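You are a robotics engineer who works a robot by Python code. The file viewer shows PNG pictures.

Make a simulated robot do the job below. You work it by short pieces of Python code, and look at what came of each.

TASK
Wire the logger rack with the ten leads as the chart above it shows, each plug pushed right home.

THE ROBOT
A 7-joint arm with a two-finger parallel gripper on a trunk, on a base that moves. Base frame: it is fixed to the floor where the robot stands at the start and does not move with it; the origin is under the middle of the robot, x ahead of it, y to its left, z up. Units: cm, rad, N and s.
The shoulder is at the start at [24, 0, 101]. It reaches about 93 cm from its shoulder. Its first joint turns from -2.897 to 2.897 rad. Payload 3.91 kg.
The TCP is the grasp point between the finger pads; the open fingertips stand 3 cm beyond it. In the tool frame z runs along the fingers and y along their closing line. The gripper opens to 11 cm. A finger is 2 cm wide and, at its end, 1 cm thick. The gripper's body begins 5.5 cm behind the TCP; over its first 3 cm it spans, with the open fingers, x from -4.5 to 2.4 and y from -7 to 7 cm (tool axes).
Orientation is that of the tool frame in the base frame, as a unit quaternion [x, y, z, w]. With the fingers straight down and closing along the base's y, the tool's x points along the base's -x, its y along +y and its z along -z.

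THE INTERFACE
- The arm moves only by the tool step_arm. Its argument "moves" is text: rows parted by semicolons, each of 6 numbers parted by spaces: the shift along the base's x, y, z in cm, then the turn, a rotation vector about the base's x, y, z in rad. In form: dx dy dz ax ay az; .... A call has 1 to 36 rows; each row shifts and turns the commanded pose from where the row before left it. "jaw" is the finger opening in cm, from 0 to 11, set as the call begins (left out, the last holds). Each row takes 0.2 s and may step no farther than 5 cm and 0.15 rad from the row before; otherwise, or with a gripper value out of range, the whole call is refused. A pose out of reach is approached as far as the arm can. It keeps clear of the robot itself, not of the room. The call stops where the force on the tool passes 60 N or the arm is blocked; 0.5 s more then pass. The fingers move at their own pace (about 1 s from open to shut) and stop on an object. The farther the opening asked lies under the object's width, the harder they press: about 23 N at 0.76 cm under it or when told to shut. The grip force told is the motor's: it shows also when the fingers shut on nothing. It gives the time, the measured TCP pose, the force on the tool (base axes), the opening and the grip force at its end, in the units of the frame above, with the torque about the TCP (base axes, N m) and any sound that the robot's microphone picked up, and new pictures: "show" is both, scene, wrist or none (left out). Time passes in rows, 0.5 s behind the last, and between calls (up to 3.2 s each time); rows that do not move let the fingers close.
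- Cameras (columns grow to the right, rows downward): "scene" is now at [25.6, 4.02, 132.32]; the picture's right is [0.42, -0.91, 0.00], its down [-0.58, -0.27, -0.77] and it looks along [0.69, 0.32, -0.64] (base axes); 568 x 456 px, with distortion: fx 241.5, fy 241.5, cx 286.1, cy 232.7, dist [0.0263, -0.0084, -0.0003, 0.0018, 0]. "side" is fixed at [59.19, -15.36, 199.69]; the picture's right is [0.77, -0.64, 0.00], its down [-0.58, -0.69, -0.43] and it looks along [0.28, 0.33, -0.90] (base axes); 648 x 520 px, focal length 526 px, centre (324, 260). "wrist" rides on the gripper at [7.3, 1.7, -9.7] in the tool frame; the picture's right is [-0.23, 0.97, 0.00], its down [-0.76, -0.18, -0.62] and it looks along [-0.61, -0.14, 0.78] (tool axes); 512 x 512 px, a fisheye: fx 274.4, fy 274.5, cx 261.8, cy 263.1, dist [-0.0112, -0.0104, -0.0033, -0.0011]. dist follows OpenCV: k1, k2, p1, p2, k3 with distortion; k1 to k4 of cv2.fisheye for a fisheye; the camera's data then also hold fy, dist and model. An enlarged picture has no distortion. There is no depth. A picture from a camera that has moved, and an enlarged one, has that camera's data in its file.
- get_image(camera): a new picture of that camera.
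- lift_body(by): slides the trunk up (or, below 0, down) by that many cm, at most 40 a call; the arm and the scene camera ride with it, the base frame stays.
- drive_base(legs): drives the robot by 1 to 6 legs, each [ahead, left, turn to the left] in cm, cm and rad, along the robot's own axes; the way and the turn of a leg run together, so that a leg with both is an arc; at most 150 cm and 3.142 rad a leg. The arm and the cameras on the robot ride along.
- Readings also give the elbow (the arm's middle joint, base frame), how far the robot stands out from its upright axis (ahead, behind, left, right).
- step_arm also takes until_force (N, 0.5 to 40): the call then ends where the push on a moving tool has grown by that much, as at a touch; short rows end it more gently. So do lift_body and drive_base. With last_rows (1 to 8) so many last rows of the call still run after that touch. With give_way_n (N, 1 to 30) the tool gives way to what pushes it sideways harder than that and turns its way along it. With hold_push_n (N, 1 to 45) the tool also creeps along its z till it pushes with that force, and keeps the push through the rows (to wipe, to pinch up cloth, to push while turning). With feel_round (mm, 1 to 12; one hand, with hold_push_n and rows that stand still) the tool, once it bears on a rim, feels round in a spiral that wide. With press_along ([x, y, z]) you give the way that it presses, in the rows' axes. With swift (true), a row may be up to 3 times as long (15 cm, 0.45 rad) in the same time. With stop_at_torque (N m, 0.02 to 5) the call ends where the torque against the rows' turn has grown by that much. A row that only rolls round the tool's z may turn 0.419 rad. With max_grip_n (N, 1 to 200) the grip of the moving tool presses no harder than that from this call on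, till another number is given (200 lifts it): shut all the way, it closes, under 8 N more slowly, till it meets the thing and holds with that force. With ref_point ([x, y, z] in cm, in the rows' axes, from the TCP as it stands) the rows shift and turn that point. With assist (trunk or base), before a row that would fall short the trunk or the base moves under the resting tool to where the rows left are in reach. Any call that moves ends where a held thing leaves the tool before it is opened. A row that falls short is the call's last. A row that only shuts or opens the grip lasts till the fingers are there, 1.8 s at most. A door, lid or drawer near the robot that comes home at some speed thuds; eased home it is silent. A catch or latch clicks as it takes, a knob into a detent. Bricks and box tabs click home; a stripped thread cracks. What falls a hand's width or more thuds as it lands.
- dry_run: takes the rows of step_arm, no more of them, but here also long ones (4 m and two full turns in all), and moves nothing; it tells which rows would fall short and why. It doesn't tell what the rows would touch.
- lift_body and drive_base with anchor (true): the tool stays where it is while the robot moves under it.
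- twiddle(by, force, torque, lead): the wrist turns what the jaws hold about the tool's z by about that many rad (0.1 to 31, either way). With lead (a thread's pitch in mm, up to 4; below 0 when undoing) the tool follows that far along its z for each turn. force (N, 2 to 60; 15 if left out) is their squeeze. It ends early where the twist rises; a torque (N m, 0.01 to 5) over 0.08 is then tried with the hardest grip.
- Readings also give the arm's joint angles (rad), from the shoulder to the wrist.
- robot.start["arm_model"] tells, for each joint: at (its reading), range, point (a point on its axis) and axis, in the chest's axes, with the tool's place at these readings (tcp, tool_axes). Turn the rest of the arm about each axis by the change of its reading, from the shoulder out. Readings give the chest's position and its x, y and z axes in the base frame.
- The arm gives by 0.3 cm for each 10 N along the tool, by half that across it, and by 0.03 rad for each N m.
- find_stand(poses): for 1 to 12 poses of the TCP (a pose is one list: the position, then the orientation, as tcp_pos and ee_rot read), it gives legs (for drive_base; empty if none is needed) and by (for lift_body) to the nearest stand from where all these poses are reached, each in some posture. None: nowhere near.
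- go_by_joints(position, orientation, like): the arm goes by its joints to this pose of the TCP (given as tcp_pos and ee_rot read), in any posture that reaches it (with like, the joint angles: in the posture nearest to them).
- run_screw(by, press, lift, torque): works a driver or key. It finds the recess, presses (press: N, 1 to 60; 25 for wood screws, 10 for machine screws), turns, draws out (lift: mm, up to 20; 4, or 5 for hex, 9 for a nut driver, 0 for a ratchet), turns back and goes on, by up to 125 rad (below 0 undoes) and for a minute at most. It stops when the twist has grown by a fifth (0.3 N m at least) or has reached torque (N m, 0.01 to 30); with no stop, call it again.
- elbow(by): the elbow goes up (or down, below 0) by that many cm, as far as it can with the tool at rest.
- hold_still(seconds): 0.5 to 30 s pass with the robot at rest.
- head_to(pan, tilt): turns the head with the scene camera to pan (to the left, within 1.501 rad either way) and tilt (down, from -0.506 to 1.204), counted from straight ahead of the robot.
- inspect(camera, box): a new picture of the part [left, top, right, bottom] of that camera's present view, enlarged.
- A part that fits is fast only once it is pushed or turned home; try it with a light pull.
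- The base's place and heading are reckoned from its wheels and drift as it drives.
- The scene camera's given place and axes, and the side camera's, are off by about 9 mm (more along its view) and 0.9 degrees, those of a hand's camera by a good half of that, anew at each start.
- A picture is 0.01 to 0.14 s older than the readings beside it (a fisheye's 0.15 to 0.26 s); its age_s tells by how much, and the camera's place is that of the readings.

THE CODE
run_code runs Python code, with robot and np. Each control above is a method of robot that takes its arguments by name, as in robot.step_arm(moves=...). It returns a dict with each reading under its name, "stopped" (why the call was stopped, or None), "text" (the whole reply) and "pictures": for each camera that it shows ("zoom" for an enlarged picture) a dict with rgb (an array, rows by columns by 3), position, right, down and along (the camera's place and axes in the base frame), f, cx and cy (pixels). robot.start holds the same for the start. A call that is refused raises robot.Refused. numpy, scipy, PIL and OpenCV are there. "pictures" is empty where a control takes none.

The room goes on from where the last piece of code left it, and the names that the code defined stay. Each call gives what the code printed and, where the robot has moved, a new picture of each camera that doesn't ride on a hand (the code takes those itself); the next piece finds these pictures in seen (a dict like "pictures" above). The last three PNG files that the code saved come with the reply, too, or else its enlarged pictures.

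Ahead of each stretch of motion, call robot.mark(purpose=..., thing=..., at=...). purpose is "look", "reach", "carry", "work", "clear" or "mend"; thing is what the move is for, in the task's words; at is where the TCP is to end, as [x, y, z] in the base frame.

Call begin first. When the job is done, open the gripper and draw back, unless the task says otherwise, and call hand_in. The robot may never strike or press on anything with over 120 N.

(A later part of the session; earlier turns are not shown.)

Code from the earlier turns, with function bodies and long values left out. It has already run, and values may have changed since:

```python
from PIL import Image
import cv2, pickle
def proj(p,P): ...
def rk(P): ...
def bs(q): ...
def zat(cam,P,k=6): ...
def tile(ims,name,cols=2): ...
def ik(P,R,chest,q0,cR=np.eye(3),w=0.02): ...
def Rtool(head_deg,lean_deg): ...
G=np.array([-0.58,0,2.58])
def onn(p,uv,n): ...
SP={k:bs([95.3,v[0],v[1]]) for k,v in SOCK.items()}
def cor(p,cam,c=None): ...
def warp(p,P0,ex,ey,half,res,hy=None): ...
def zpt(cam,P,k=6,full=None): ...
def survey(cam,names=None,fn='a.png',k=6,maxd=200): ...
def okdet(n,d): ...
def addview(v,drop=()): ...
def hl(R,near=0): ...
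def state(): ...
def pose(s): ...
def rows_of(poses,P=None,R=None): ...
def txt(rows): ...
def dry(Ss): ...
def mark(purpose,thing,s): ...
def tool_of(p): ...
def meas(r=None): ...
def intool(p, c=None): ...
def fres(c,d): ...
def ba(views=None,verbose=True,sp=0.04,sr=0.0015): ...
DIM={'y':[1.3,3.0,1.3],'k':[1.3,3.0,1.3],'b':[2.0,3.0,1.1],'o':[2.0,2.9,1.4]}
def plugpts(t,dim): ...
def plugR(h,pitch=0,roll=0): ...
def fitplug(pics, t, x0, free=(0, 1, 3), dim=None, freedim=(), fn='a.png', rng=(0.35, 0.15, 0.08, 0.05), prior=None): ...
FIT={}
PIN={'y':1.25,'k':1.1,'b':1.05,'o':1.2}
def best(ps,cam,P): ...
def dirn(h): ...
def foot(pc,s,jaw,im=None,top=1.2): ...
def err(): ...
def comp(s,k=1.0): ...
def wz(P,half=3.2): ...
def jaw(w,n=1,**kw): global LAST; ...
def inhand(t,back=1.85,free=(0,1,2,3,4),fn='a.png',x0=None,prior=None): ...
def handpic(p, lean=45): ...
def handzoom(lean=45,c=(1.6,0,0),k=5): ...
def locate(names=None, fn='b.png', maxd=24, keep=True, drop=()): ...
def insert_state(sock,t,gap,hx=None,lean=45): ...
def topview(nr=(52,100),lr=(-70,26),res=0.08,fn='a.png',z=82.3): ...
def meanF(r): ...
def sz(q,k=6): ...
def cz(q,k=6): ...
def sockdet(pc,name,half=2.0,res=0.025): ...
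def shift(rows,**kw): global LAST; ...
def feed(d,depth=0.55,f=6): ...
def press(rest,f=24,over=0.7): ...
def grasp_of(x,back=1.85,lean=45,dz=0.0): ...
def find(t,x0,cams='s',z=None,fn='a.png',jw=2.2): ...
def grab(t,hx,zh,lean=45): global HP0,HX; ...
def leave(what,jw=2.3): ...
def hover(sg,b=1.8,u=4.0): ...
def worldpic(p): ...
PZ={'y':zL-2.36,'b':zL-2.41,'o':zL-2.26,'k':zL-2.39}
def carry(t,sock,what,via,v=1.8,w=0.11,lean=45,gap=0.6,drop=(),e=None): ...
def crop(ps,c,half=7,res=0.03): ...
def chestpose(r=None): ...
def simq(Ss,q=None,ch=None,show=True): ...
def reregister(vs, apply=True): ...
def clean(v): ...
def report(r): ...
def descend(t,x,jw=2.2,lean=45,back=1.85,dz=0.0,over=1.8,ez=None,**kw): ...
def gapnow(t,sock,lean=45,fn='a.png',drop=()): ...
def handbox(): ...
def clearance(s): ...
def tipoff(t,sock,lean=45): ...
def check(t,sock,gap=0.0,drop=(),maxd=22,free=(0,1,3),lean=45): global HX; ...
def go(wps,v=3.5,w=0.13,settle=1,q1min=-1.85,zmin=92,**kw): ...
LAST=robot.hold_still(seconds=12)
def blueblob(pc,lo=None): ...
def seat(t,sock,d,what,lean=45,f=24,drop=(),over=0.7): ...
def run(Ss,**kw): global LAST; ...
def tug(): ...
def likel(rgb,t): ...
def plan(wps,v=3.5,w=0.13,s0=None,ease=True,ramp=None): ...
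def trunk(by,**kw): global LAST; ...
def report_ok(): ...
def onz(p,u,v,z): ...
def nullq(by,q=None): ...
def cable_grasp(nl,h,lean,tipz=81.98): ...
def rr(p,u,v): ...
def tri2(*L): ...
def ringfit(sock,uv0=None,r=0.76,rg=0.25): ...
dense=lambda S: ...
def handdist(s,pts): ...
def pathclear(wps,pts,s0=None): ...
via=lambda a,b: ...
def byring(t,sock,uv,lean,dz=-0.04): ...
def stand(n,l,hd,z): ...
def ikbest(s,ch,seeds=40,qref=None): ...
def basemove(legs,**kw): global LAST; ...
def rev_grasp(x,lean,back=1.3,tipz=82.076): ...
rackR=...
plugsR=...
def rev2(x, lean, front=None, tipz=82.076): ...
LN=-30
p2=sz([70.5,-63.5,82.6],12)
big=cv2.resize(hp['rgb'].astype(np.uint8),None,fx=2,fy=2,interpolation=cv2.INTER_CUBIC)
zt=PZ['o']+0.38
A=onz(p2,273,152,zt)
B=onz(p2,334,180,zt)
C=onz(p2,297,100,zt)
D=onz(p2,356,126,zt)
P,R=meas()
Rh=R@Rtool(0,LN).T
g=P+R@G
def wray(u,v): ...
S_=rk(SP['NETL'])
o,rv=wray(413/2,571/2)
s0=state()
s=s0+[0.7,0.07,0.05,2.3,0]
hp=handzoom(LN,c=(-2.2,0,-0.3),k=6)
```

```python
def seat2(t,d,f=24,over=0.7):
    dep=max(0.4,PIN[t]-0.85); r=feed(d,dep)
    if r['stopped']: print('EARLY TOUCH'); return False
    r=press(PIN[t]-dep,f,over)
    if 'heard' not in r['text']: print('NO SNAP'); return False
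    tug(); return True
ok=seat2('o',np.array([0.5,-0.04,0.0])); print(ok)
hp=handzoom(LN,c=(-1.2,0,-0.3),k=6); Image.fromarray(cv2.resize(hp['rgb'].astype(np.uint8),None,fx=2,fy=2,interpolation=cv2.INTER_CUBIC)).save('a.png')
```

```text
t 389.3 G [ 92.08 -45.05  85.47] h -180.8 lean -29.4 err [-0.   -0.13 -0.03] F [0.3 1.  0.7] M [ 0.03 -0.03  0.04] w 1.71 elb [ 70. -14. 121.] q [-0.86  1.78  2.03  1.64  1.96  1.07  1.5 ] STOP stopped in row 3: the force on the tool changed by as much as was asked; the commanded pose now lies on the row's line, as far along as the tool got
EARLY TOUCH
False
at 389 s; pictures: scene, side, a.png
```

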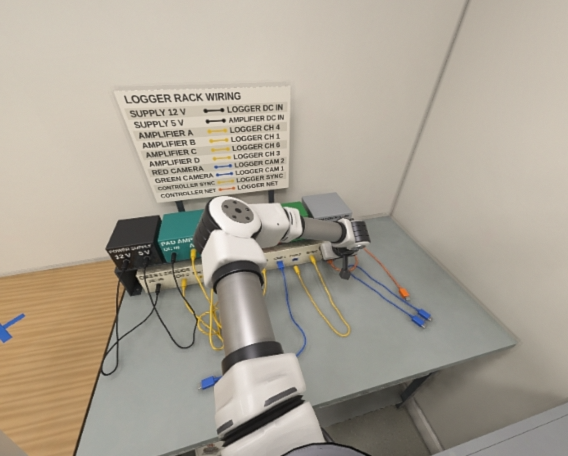

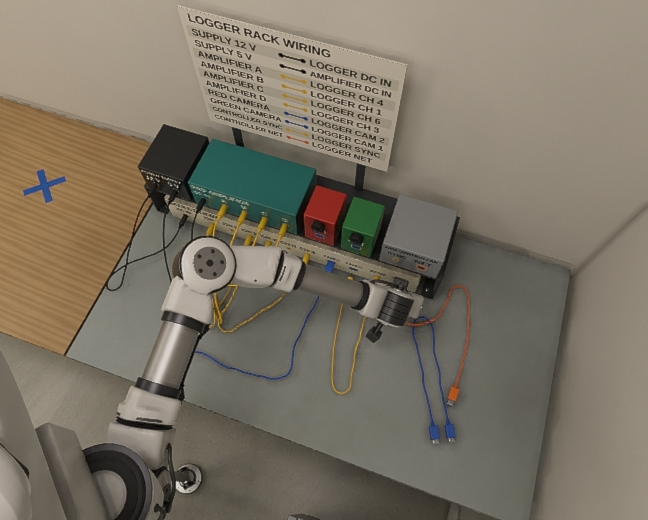

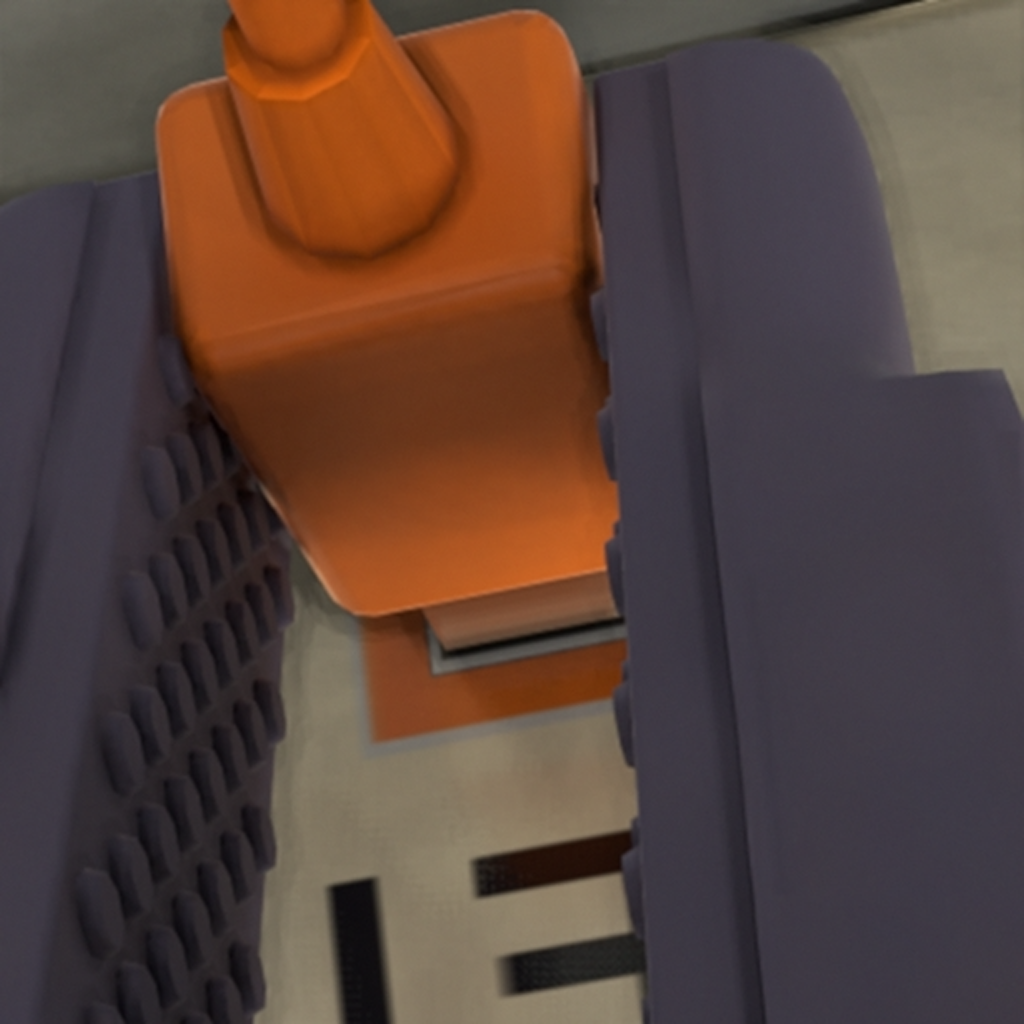

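```python
r=shift([[0.1,0,0.04]]+[[0.15,0,0]]*4,until_force=9); print(r['stopped'])
hp=handzoom(LN,c=(-1.2,0,-0.3),k=6); Image.fromarray(cv2.resize(hp['rgb'].astype(np.uint8),None,fx=2,fy=2,interpolation=cv2.INTER_CUBIC)).save('a.png')
```

```text
t 390.6 G [ 92.43 -45.07  85.58] h -180.8 lean -29.3 err [-0.34 -0.14  0.05] F [-3.2  1.5  0.4] M [0.03 0.1  0.06] w 1.71 elb [ 70. -14. 121.] q [-0.86  1.78  2.03  1.62  1.94  1.06  1.52] 
None
at 391 s; pictures: scene, side, a.png
```

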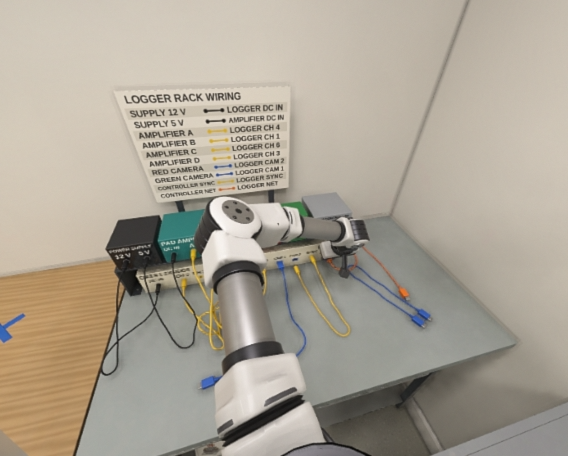

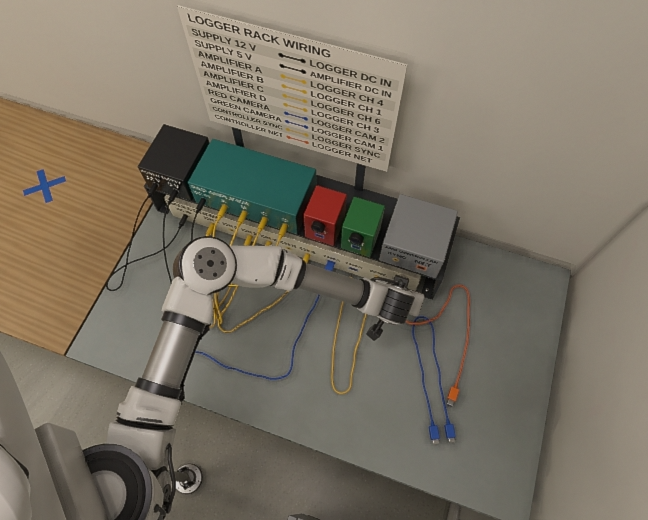

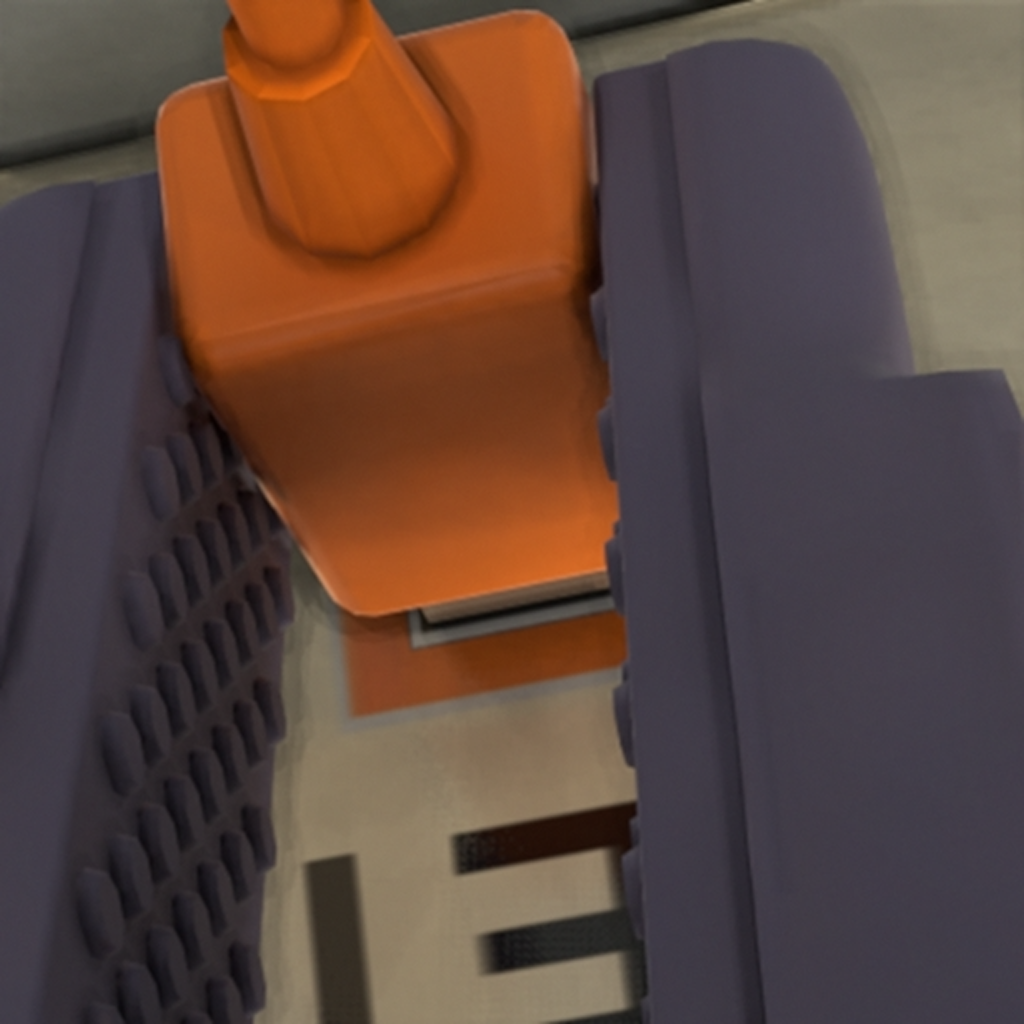

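```python
r=press(1.1,22,0.7); print(r['stopped'])
if 'heard' in r['text']: tug()
hp=handzoom(LN,c=(-0.8,0,-0.3),k=6); Image.fromarray(cv2.resize(hp['rgb'].astype(np.uint8),None,fx=2,fy=2,interpolation=cv2.INTER_CUBIC)).save('a.png')
```

```text
t 393.0 G [ 93.13 -45.03  85.49] h -180.5 lean -28.7 err [-0.   -0.11 -0.03] F [-4.2  2.1  1.1] M [0.05 0.01 0.11] w 1.71 elb [ 71. -14. 120.] q [-0.85  1.77  2.03  1.59  1.92  1.06  1.56] STOP stopped in row 9: the force on the tool changed by as much as was asked; the commanded pose now lies on the row's line, as far along as the tool got
  > heard: snap
stopped in row 9: the force on the tool changed by as much as was asked; the commanded pose now lies on the row's line, as far along as the tool got
t 394.0 G [ 93.09 -44.83  85.54] h -180.6 lean -29.7 err [ 0.25  0.09 -0.  ] F [ 2.3 -1.3 -0.3] M [-0.05 -0.01 -0.09] w 1.71 elb [ 71. -14. 120.] q [-0.86  1.77  2.03  1.6   1.95  1.06  1.53] 
pull [ 2.08 -0.83 -0.08]
at 394 s; pictures: scene, side, a.png
```

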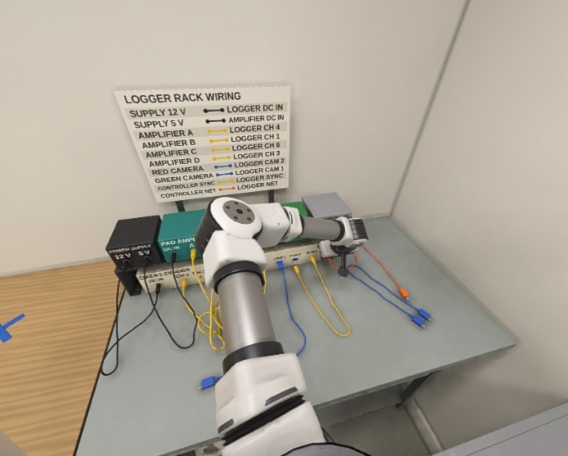

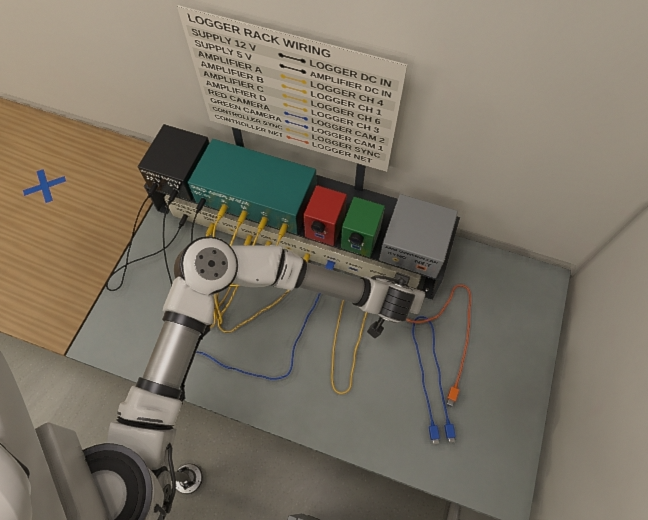

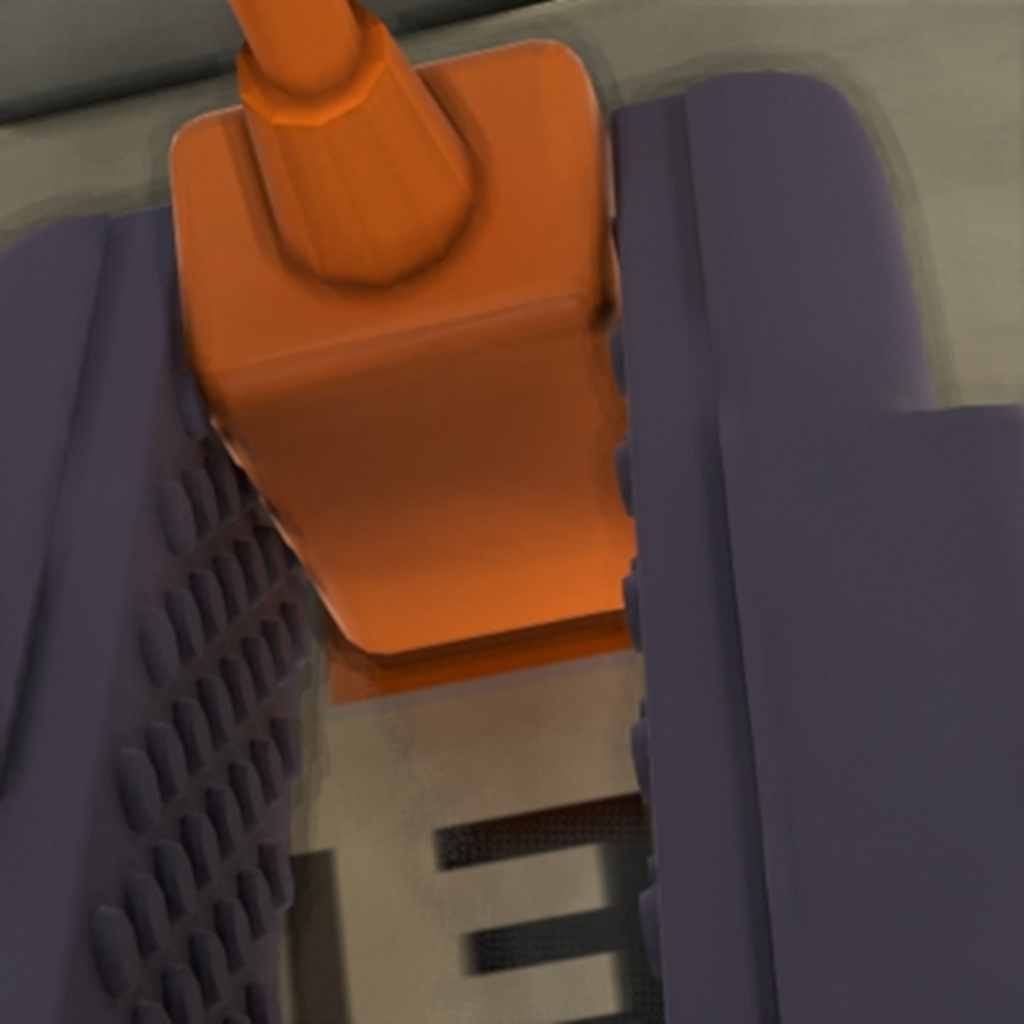

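```python
r=shift([[0.25,-0.03,0]]*3+[[0.2,0,0]]*2+[[0,0,0]]*3); print(r['stopped'],meanF(r))
hp2=handzoom(LN,c=(-0.8,0,-0.3),k=6); Image.fromarray(cv2.resize(hp2['rgb'].astype(np.uint8),None,fx=2,fy=2,interpolation=cv2.INTER_CUBIC)).save('a.png')
```

```text
t 395.7 G [ 93.23 -45.02  85.48] h -180.4 lean -28.4 err [-0.72 -0.03 -0.03] F [-22.    7.4   2.4] M [0.17 0.33 0.1 ] w 1.71 elb [ 70. -14. 120.] q [-0.85  1.77  2.03  1.58  1.92  1.06  1.56] 
None [-21.134   7.484   1.31 ]
at 396 s; pictures: scene, side, a.png
```

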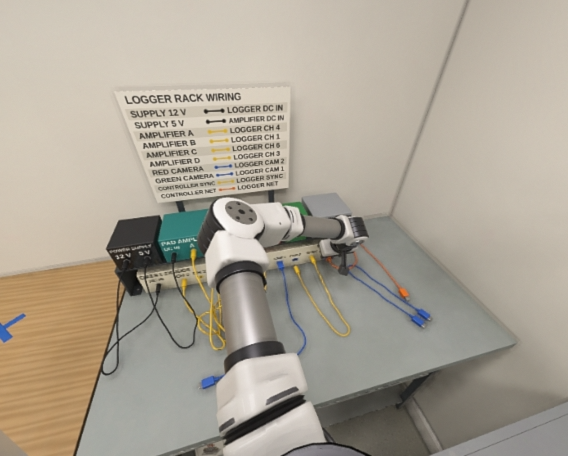

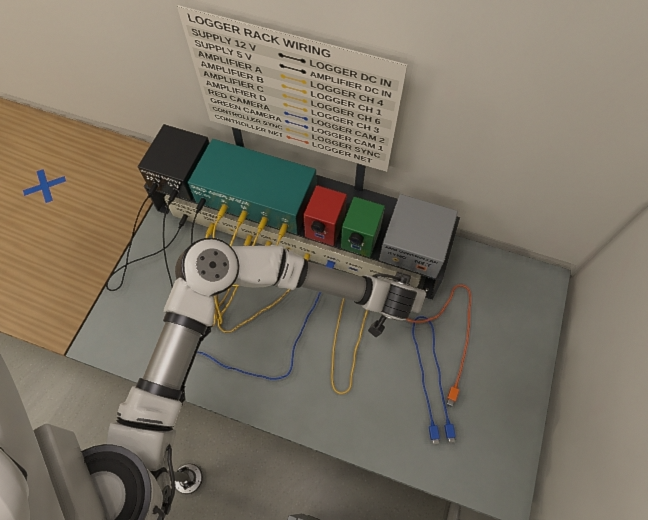

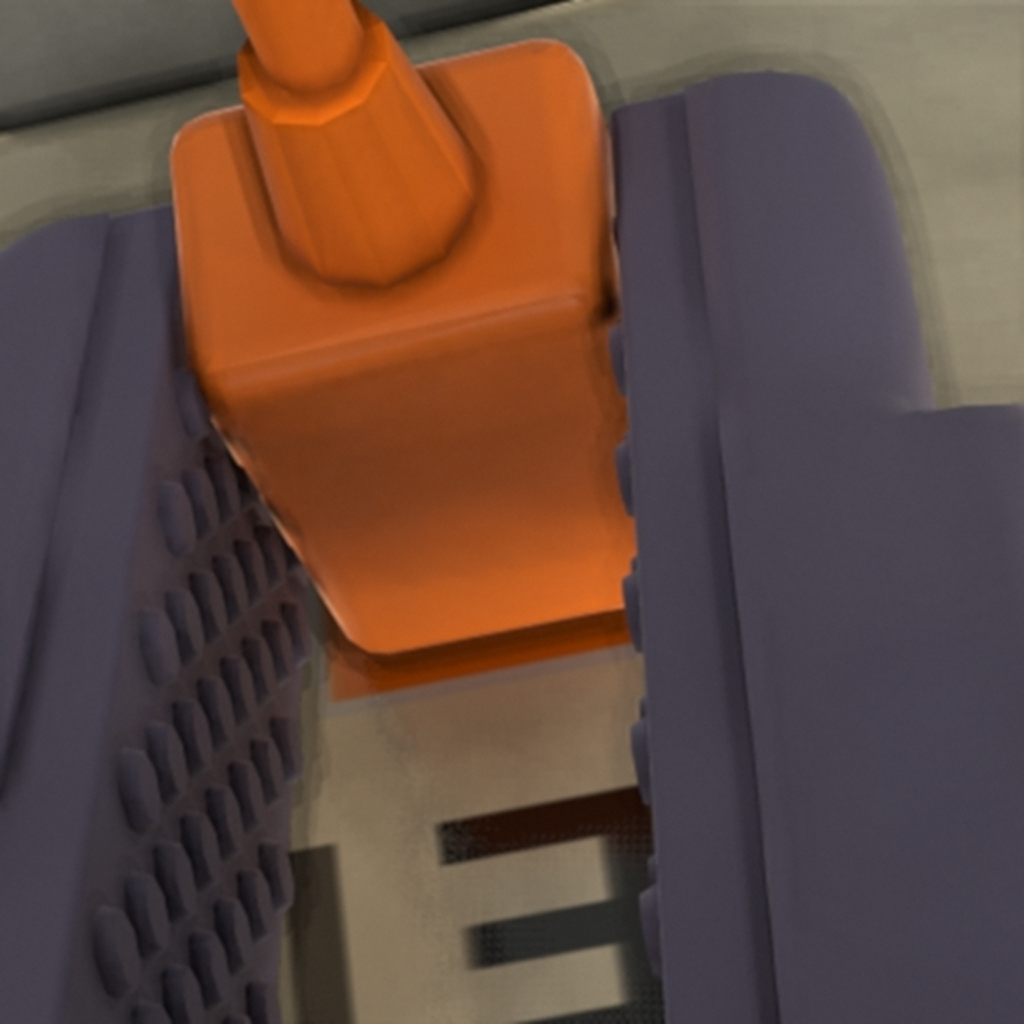

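```python
mark('clear','orange plug in LOGGER NET',state()+[-2.5,0,3,0,0])
r=shift([[-0.45,0,0],[-0.4,0,0]]); 
a=onz(p2,326,112,PZ['o']+0.3); print(a)
x=find('o',[a[0],a[1],PZ['o'],-178],'s',fn=None)
for ln in (33,30,27):
    sg=grasp_of(x,1.95,ln); print(ln,sg.round(2)); s0=state(); w=s0+[-1.5,0,3.2,0,0]
    wps=[w,[82,-55,91,-178,0],sg+[0.5,0,4,0,0]]; o=simq(plan(wps+[sg])); pathclear(wps+[sg],rackR)
    si=insert_state('NETU','o',0.6,hx=[1.95,0,0,0,0,0],lean=ln); W=[sg+[-1,0,4,5,0],[74,-62,92,-110,ln],[82,-52,96.5,-25,ln],si]; simq(plan(W,s0=sg),q=o[-1,:7]); pathclear(W,rackR,s0=sg)
tile([foot(sz(x[:3]-1.4*dirn(x[3]),10),grasp_of(x,1.95,30),2.3)],'a.png',1)
```

```text
t 396.3 G [ 93.25 -44.87  85.51] h -180.6 lean -29.2 err [ 0.12  0.14 -0.02] F [-4.   2.6  0. ] M [0.03 0.1  0.  ] w 1.71 elb [ 70. -14. 120.] q [-0.86  1.77  2.03  1.6   1.93  1.06  1.54] 
[ 73.02  -62.96   82.926]
plug [ 72.94 -63.15  82.63] h -184.4 pitch 0.0 roll 0.0 dim [1.76 2.4  1.52] n [87] med 0.009
33 [  74.88  -63.3    82.65 -184.42   33.  ]
sim end q [-0.19  1.43  1.73  0.47  1.04  1.74  2.25] elbow [ 64. -37. 109.] | min q1 -0.88 max q4 1.70 min elbow z 109 max|q5| 1.93 max|q6| 1.77 max|q7| 2.25 max err 0.02
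least room body, wrist, box, camera, fingers: [ 3.9  3.7  2.  10.9  0.8] [0 0 0 0 0] 21
sim end q [-0.76  2.09  2.09  1.65  1.68  1.02 -1.64] elbow [ 67. -18. 131.] | min q1 -0.85 max q4 1.95 min elbow z 110 max|q5| 1.77 max|q6| 1.71 max|q7| 2.15 max err 0.02
least room body, wrist, box, camera, fingers: [ 6.4  7.7 10.   8.7  2.1] [42  0 10 42 42] 43
30 [  74.88  -63.3    82.65 -184.42   30.  ]
sim end q [-0.25  1.45  1.74  0.62  1.07  1.67  2.18] elbow [ 66. -35. 110.] | min q1 -0.88 max q4 1.70 min elbow z 110 max|q5| 1.93 max|q6| 1.70 max|q7| 2.18 max err 0.01
least room body, wrist, box, camera, fingers: [ 3.9  3.7  2.  10.9  0.8] [0 0 0 0 0] 20
sim end q [-0.75  2.1   2.1   1.62  1.59  1.01 -1.57] elbow [ 67. -18. 131.] | min q1 -0.83 max q4 1.91 min elbow z 111 max|q5| 1.67 max|q6| 1.66 max|q7| 2.10 max err 0.02
least room body, wrist, box, camera, fingers: [ 6.   8.5 10.2  8.3  2. ] [42  0 42 42 42] 43
27 [  74.88  -63.3    82.64 -184.42   27.  ]
sim end q [-0.29  1.46  1.75  0.72  1.1   1.62  2.13] elbow [ 66. -34. 110.] | min q1 -0.88 max q4 1.70 min elbow z 110 max|q5| 1.93 max|q6| 1.65 max|q7| 2.13 max err 0.01
least room body, wrist, box, camera, fingers: [ 3.9  3.7  2.  10.9  0.8] [0 0 0 0 0] 20
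sim end q [-0.75  2.1   2.11  1.58  1.51  1.01 -1.5 ] elbow [ 67. -18. 131.] | min q1 -0.82 max q4 1.87 min elbow z 111 max|q5| 1.57 max|q6| 1.61 max|q7| 2.06 max err 0.02
least room body, wrist, box, camera, fingers: [5.7 9.  9.9 8.  2. ] [42 42 42 42 42] 43
at 396 s; pictures: scene, side, a.png
```

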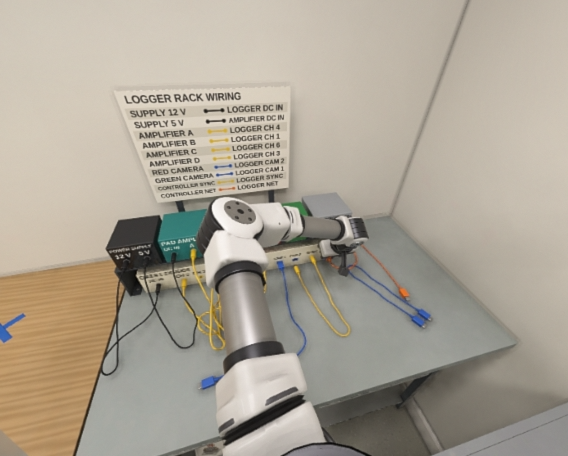

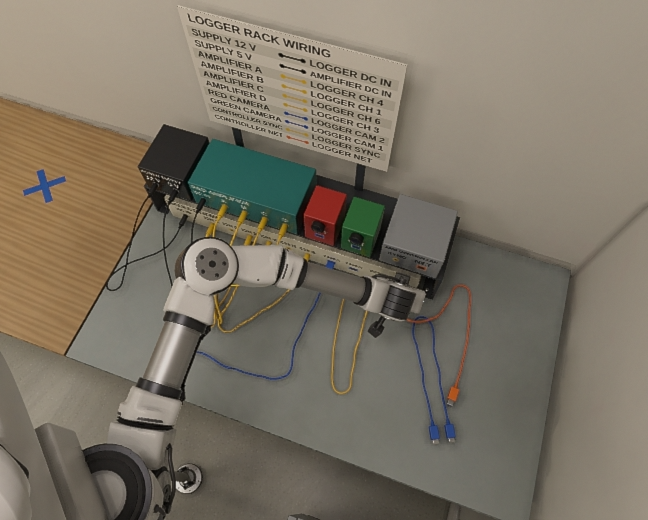

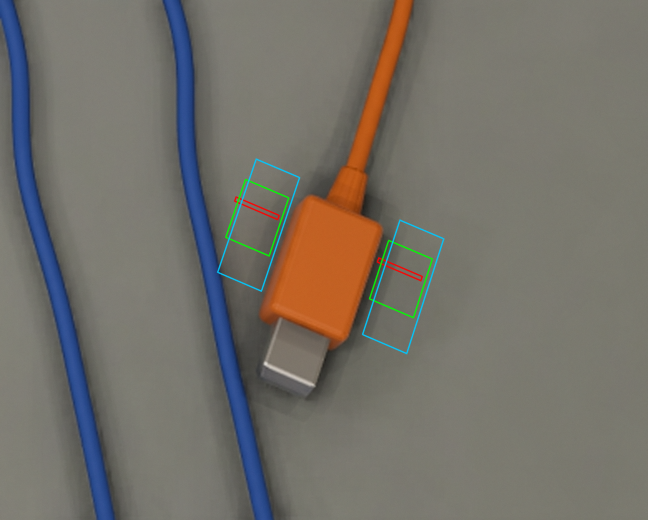

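```python
LN=30; sg=grasp_of(x,1.95,LN); jaw(2.6); s0=state(); w=s0+[-1.5,0,3.2,0,0]
mark('reach','second plug of the orange lead',sg)
go([w,[82,-55,91,-182,0],sg+[0.5,0,4,0,0]],settle=2)
x=find('o',x[:4],'w',jw=2.6); locate(fn=None)
```

```text
t 397.6 G [ 93.23 -44.88  85.51] h -180.7 lean -29.3 err [ 0.1   0.13 -0.03] F [ 0.  -0.1  0.6] M [ 0.02 -0.01 -0.02] w 2.61 elb [ 70. -14. 120.] q [-0.86  1.77  2.03  1.6   1.94  1.06  1.54] 
t 400.7 G [ 75.43 -63.62  86.65] h -184.5 lean 30.5 err [ 0.07 -0.31  0.  ] F [-0.4 -0.1 -1.2] M [ 0.02  0.03 -0.02] w 2.61 elb [ 66. -36. 112.] q [-0.24  1.5   1.71  0.6   1.06  1.74  2.17] 
plug [ 72.6  -63.14  82.63] h -185.1 pitch 0.0 roll 0.0 dim [1.76 2.4  1.52] n [69] med 0.002
located [  75.43  -63.62   86.65 -184.52   30.48] shift [-0.  0.  0.] {}
at 401 s; pictures: scene, side, a.png
```

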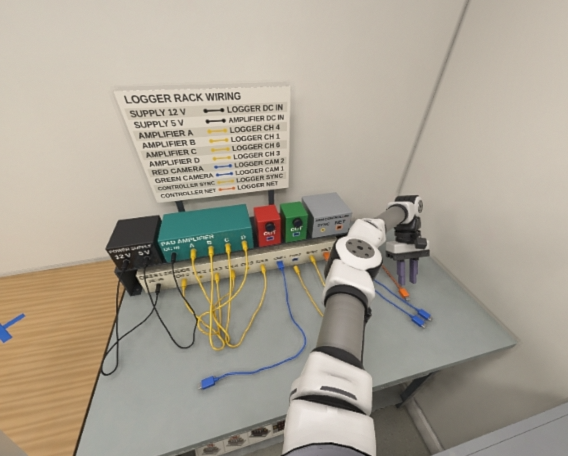

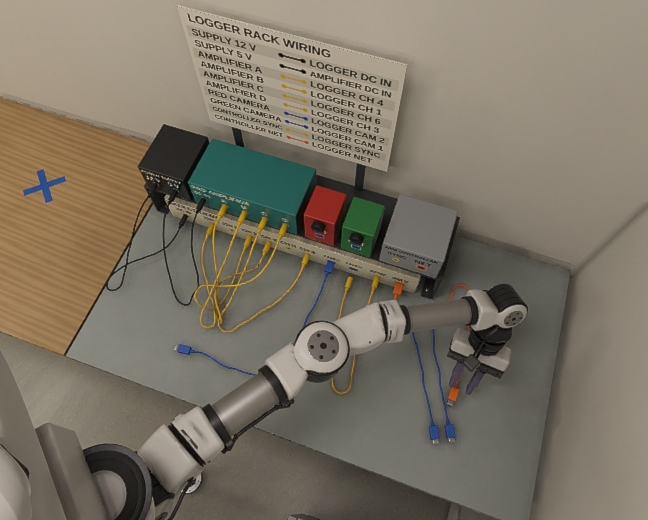

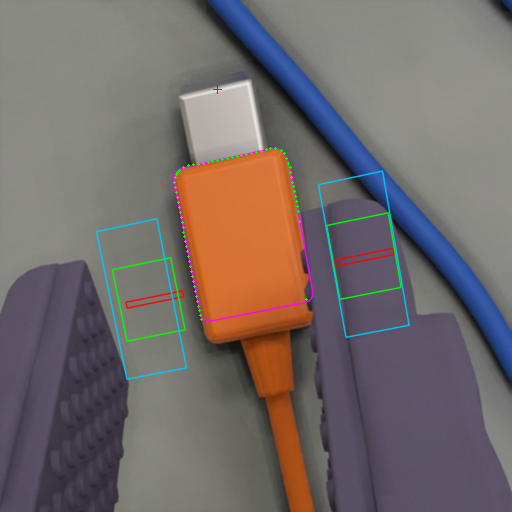

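```python
DIM['o']=[1.76,2.7,1.52]; PIN['o']=1.2
hx=descend('o',x,jw=2.28,lean=LN,back=1.95,until_force=4)
tile([FIT['ims'][0],sz([92.5,-45,85],14)],'a.png')
```

```text
t 402.9 G [ 74.62 -63.26  82.61] h -184.9 lean 30.3 err [ 0.13 -0.26 -0.03] F [-0.6 -0.4  1.1] M [-0.05  0.01 -0.01] w 2.29 elb [ 66. -35. 110.] q [-0.25  1.44  1.73  0.62  1.08  1.68  2.18] 
mean F [-0.074 -0.434 -0.14 ]
plug [ 1.97 -0.02 -0.02] h 0.1 pitch 0.0 roll 0.0 dim [1.76 2.7  1.52] n [88] med 0.003
at 403 s; pictures: scene, side, a.png
```

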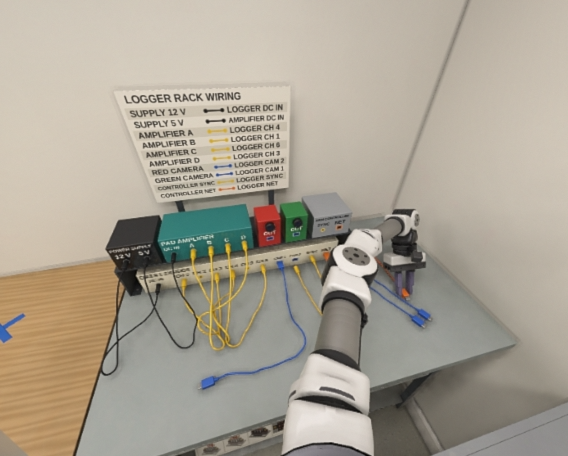

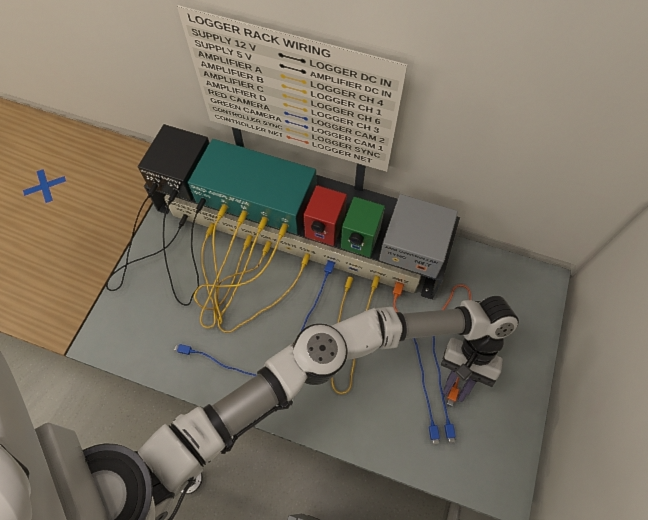

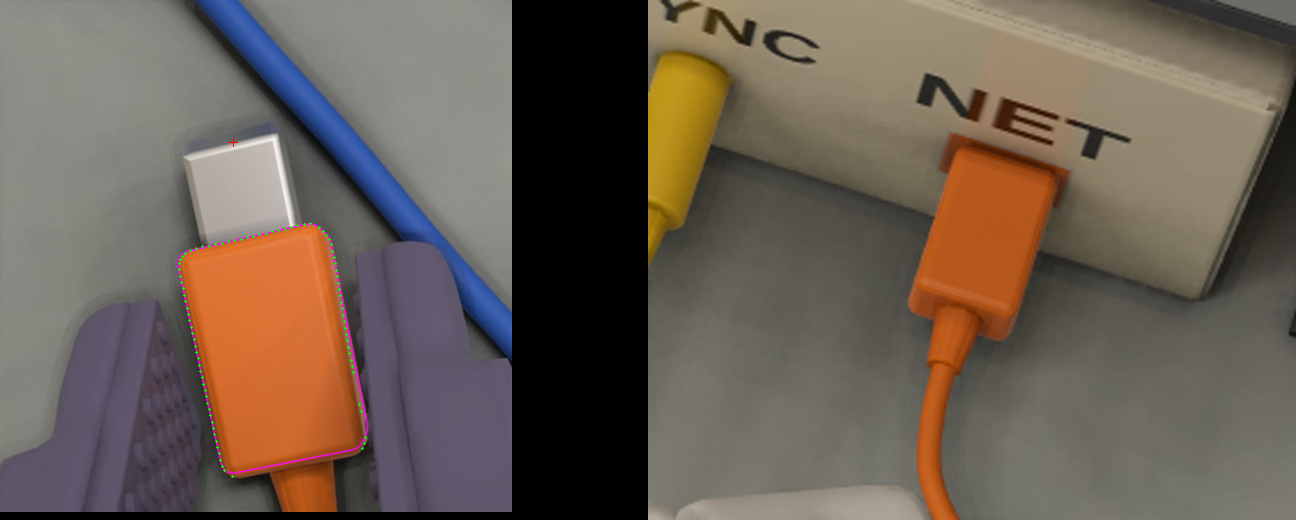

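```python
jaw(0); HP0=handzoom(LN)
HX=fitplug([HP0],'o',[1.97,0,0.04,0,0],free=(0,1,3),fn=None)
d=carry('o','NETU','orange plug to CONTROLLER NET',via=lambda a,b:[a+[-3,0.5,4,8,0],[69,-61,92,-125,LN],[75,-55,96,-55,LN],b+[-5,-0.8,0.3,-6,0]],v=3.0,w=0.13,lean=LN,e=[0.2,-0.15,0.0])
```

```text
t 403.7 G [ 74.62 -63.25  82.64] h -184.9 lean 30.3 err [ 0.14 -0.25 -0.  ] F [-0.7 -0.3  1. ] M [ 0.02 -0.01 -0.04] w 1.7 elb [ 66. -35. 110.] q [-0.25  1.44  1.73  0.62  1.08  1.68  2.18] 
plug [1.95 0.   0.04] h -0.1 pitch 0.0 roll 0.0 dim [1.76 2.7  1.52] n [37] med 0.003
t 409.8 G [ 90.62 -48.24  96.35] h -0.1 lean 30.3 err [ 0.21 -0.14  0.05] F [ 0.6  0.7 -0.2] M [0.04 0.01 0.  ] w 1.7 elb [ 70. -15. 125.] q [-0.85  1.86  1.81  1.62  1.83  1.27 -1.54] 
plug [1.92 0.03 0.04] h 0.1 pitch 0.0 roll 0.0 dim [1.76 2.7  1.52] n [38] med 0.004
located [ 90.62 -48.24  96.35  -0.07  30.29] shift [-0.  0.  0.] {}
tip to go [ 0.6  -0.05 -0.08] axis yaw 0.1 pitch 0.3
at 410 s; pictures: scene, side, a.png, b.png
```

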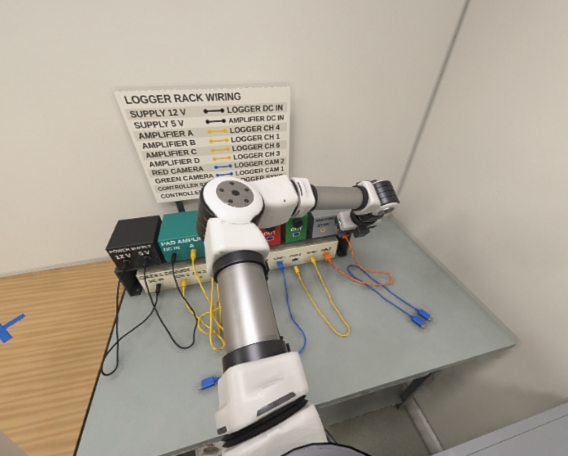

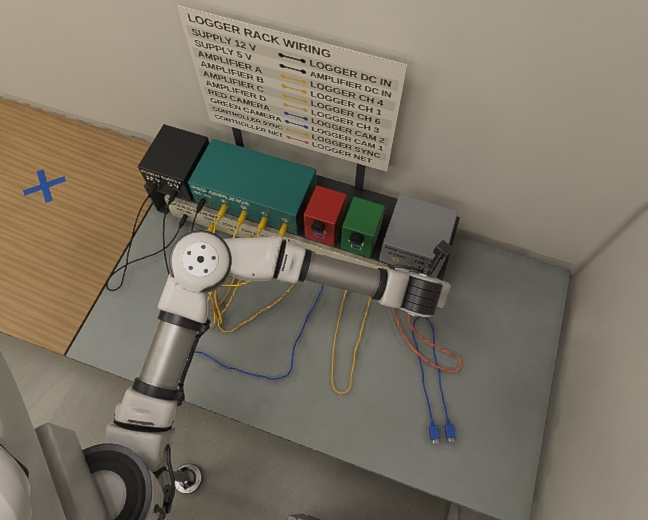

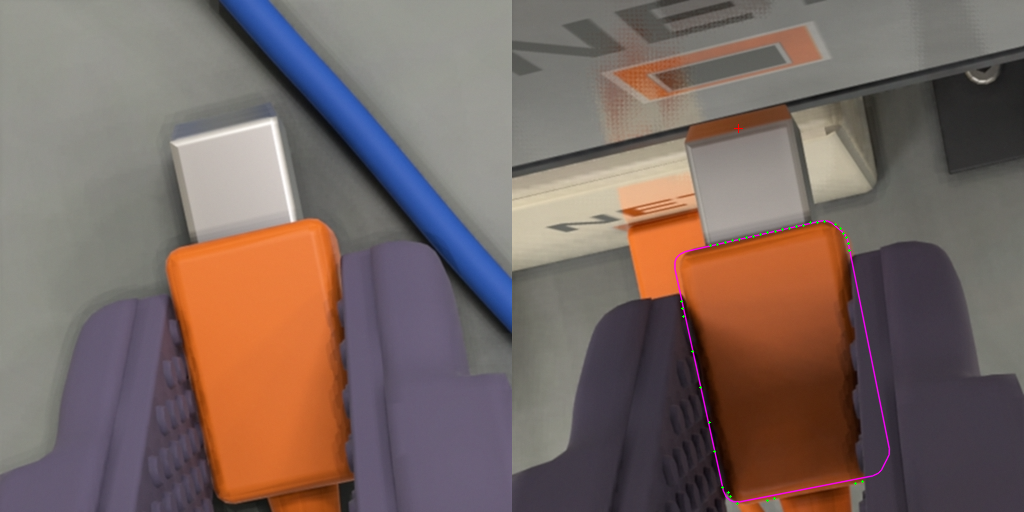

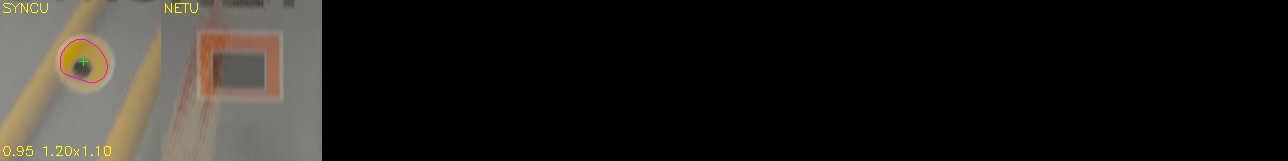

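```python
HX[:4]=[1.94,0.01,0.04,0]
d=byring('o','NETU',(210.7,64.5),LN,dz=-0.03)
pc=cz(rk(SP['NETU'])-[1,0,0],18); im=pc['rgb'].astype(np.uint8).copy()
P,R=meas(); Rh=R@Rtool(0,LN).T; g=P+R@G
for q_ in [SP['NETU']+bs([0,a,b]) for a in(-1.02,1.02) for b in(-.8,.8)]+[SP['SYNCU']]: cv2.drawMarker(im,tuple(int(v) for v in proj(pc,q_)),(0,255,0),0,7)
for q_ in [g+Rh@bs([1.94+1.15,a,0.04+b]) for a in(-.58,.58) for b in(-.42,.42)]: cv2.drawMarker(im,tuple(int(v) for v in proj(pc,q_)),(255,0,255),0,7)
tile([im],'a.png',1)
```

```text
ring seen off [0.09 0.08 0.  ] tip to go [ 0.68  0.05 -0.05]
at 410 s; pictures: a.png
```

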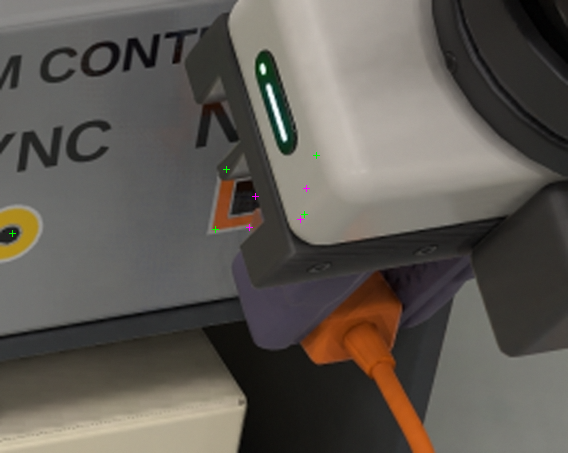

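```python
S_=rk(SP['NETU']); x0=[S_[0]-1.88,S_[1]-0.05,S_[2]+0.05,0,0,0]
xx=fitplug([pc],'o',x0,free=(2,),fn='a.png'); print(xx[2]-S_[2])
xx=fitplug([pc],'o',x0,free=(1,2),fn=None); print(xx[:3]-S_)
```

```text
plug [ 92.47 -48.31  96.19] h 0.0 pitch 0.0 roll 0.0 dim [1.76 2.7  1.52] n [24] med 0.015
-0.14729087770180627
plug [ 92.47 -48.28  96.19] h 0.0 pitch 0.0 roll 0.0 dim [1.76 2.7  1.52] n [27] med 0.008
[-1.88  -0.02  -0.146]
at 410 s; pictures: a.png
```

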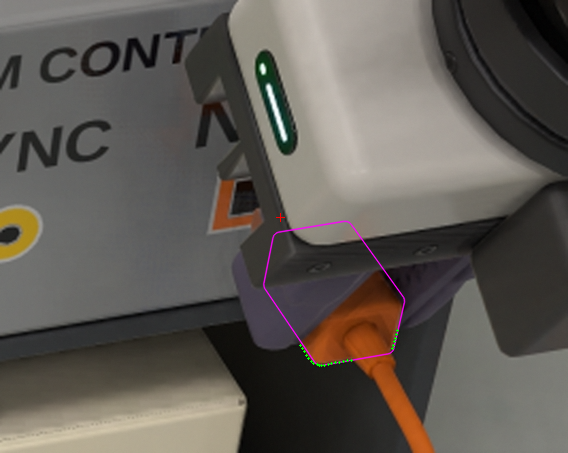

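```python
mark('work','orange plug into CONTROLLER NET',insert_state('NETU','o',-1.2,lean=LN))
r=feed(np.array([0.65,0.04,0.04]),0.55,f=8)
if not r['stopped']:
    r=press(0.85,22,0.7)
    if 'heard' in r['text']: tug()
tile([handzoom(LN)],'a.png',1)
```

```text
t 411.7 G [ 91.64 -48.27  96.57] h 0.0 lean 30.3 err [ 0.03 -0.22  0.23] F [-3.8  1.2  1.2] M [0.01 0.02 0.05] w 1.7 elb [ 70. -15. 124.] q [-0.84  1.86  1.82  1.58  1.82  1.26 -1.51] 
t 413.5 G [ 92.36 -48.19  96.67] h -0.1 lean 29.4 err [-0.76 -0.15  0.35] F [-22.5   7.2   2.7] M [0.16 0.34 0.13] w 1.7 elb [ 70. -15. 124.] q [-0.84  1.84  1.82  1.54  1.8   1.26 -1.46] 
  > heard: snap
t 415.1 G [ 92.42 -48.23  96.43] h -0.3 lean 30.3 err [ 0.24 -0.16  0.09] F [ 1.2 -2.3  2. ] M [-0.05 -0.04 -0.06] w 1.7 elb [ 70. -15. 124.] q [-0.85  1.85  1.82  1.56  1.83  1.25 -1.49] 
pull [ 0.085 -1.568  1.86 ]
t 416.2 G [ 92.38 -48.2   96.46] h -0.2 lean 30.8 err [ 0.35 -0.13  0.12] F [ 5.6 -2.3  2.4] M [-0.08 -0.16 -0.15] w 1.7 elb [ 70. -15. 124.] q [-0.85  1.85  1.82  1.57  1.83  1.25 -1.49] 
pull [ 4.275 -2.884  2.43 ]
at 416 s; pictures: scene, side, a.png
```

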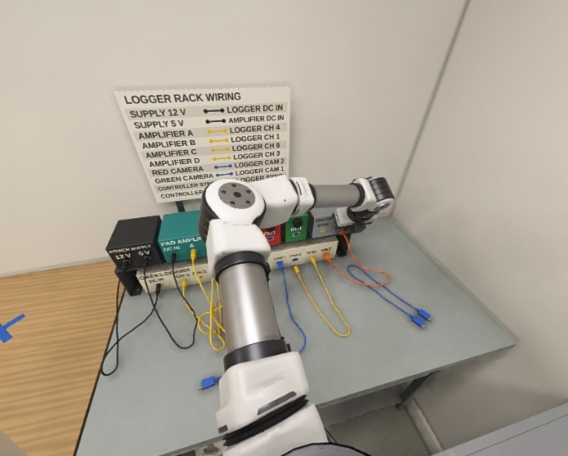

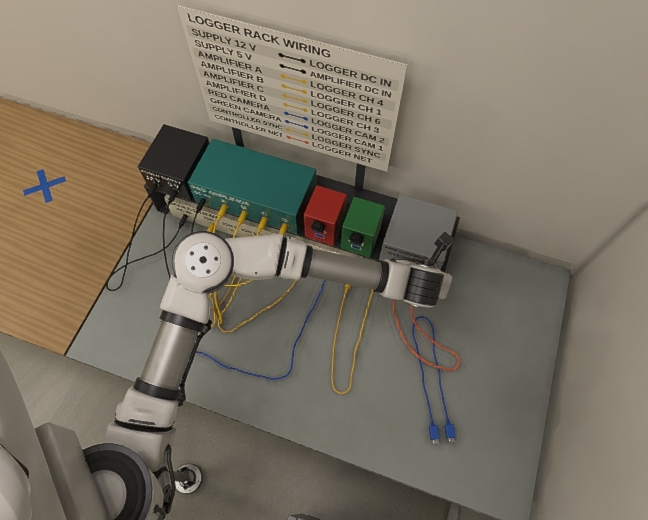

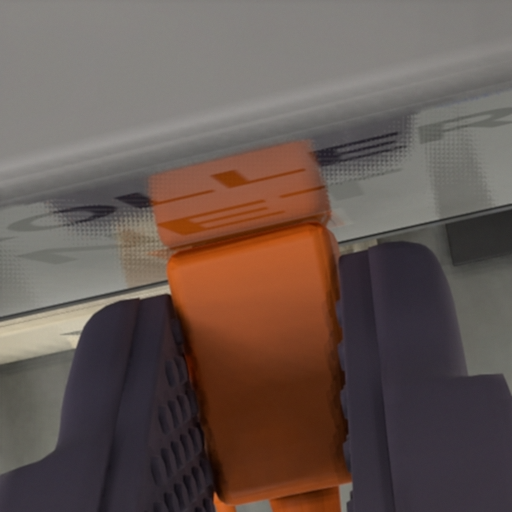

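```python
x=np.array([93.15,-33.4,PZ['y'],0,0,0]); sg=grasp_of(x)
w=leave('orange plug in CONTROLLER NET',2.6); mark('reach','free plug of the yellow SYNC lead',sg)
wps=[w,[86.5,-40,98,0,38],[87.5,-33.8,91,0,45],hover(sg)]
pathclear(wps+[sg],rackR); pathclear(wps+[sg],plugsR); simq(plan(wps+[sg]))
go(wps,settle=2,jaw=2.3)
x=find('y',x[:4],'w'); locate(fn=None)
tile([FIT['ims'][0],cz([92,-33,99],14),sz([92,-33,99],12)],'b.png',3)
```

```text
t 417.4 G [ 92.38 -48.18  96.45] h -0.3 lean 30.8 err [ 0.35 -0.11  0.11] F [ 0.6  0.8 -0.2] M [0.02 0.02 0.03] w 2.58 elb [ 70. -15. 124.] q [-0.85  1.85  1.82  1.57  1.83  1.25 -1.49] 
least room body, wrist, box, camera, fingers: [5.9 7.6 9.7 3.7 1.2] [ 0 17  0 17  0] 18
least room body, wrist, box, camera, fingers: [3.4 6.  5.1 1.3 2.4] [17 15 17 15 15] 18
sim end q [-1.15  1.72  2.11  1.94  2.52  1.11 -1.92] elbow [ 68.  -4. 119.] | min q1 -1.21 max q4 2.13 min elbow z 119 max|q5| 2.52 max|q6| 1.30 max|q7| 1.92 max err 0.00
t 419.9 G [ 89.7  -33.61  86.71] h -0.0 lean 45.2 err [ 0.19 -0.22  0.04] F [ 0.5 -0.5  0.4] M [0.01 0.   0.01] w 2.3 elb [ 67.  -2. 120.] q [-1.19  1.76  2.02  2.03  2.46  1.18 -1.88] 
plug [ 93.   -33.4   82.53] h 1.2 pitch 0.0 roll 0.0 dim [1.32 2.8  1.32] n [90] med 0.005
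located [ 89.7  -33.66  86.61  -0.05  45.22] shift [ 0.   -0.05 -0.1 ] {'RED': 0.001, 'GREEN': 0.002, 'CAM2': 0.003}
at 420 s; pictures: scene, side, a.png, b.png
```

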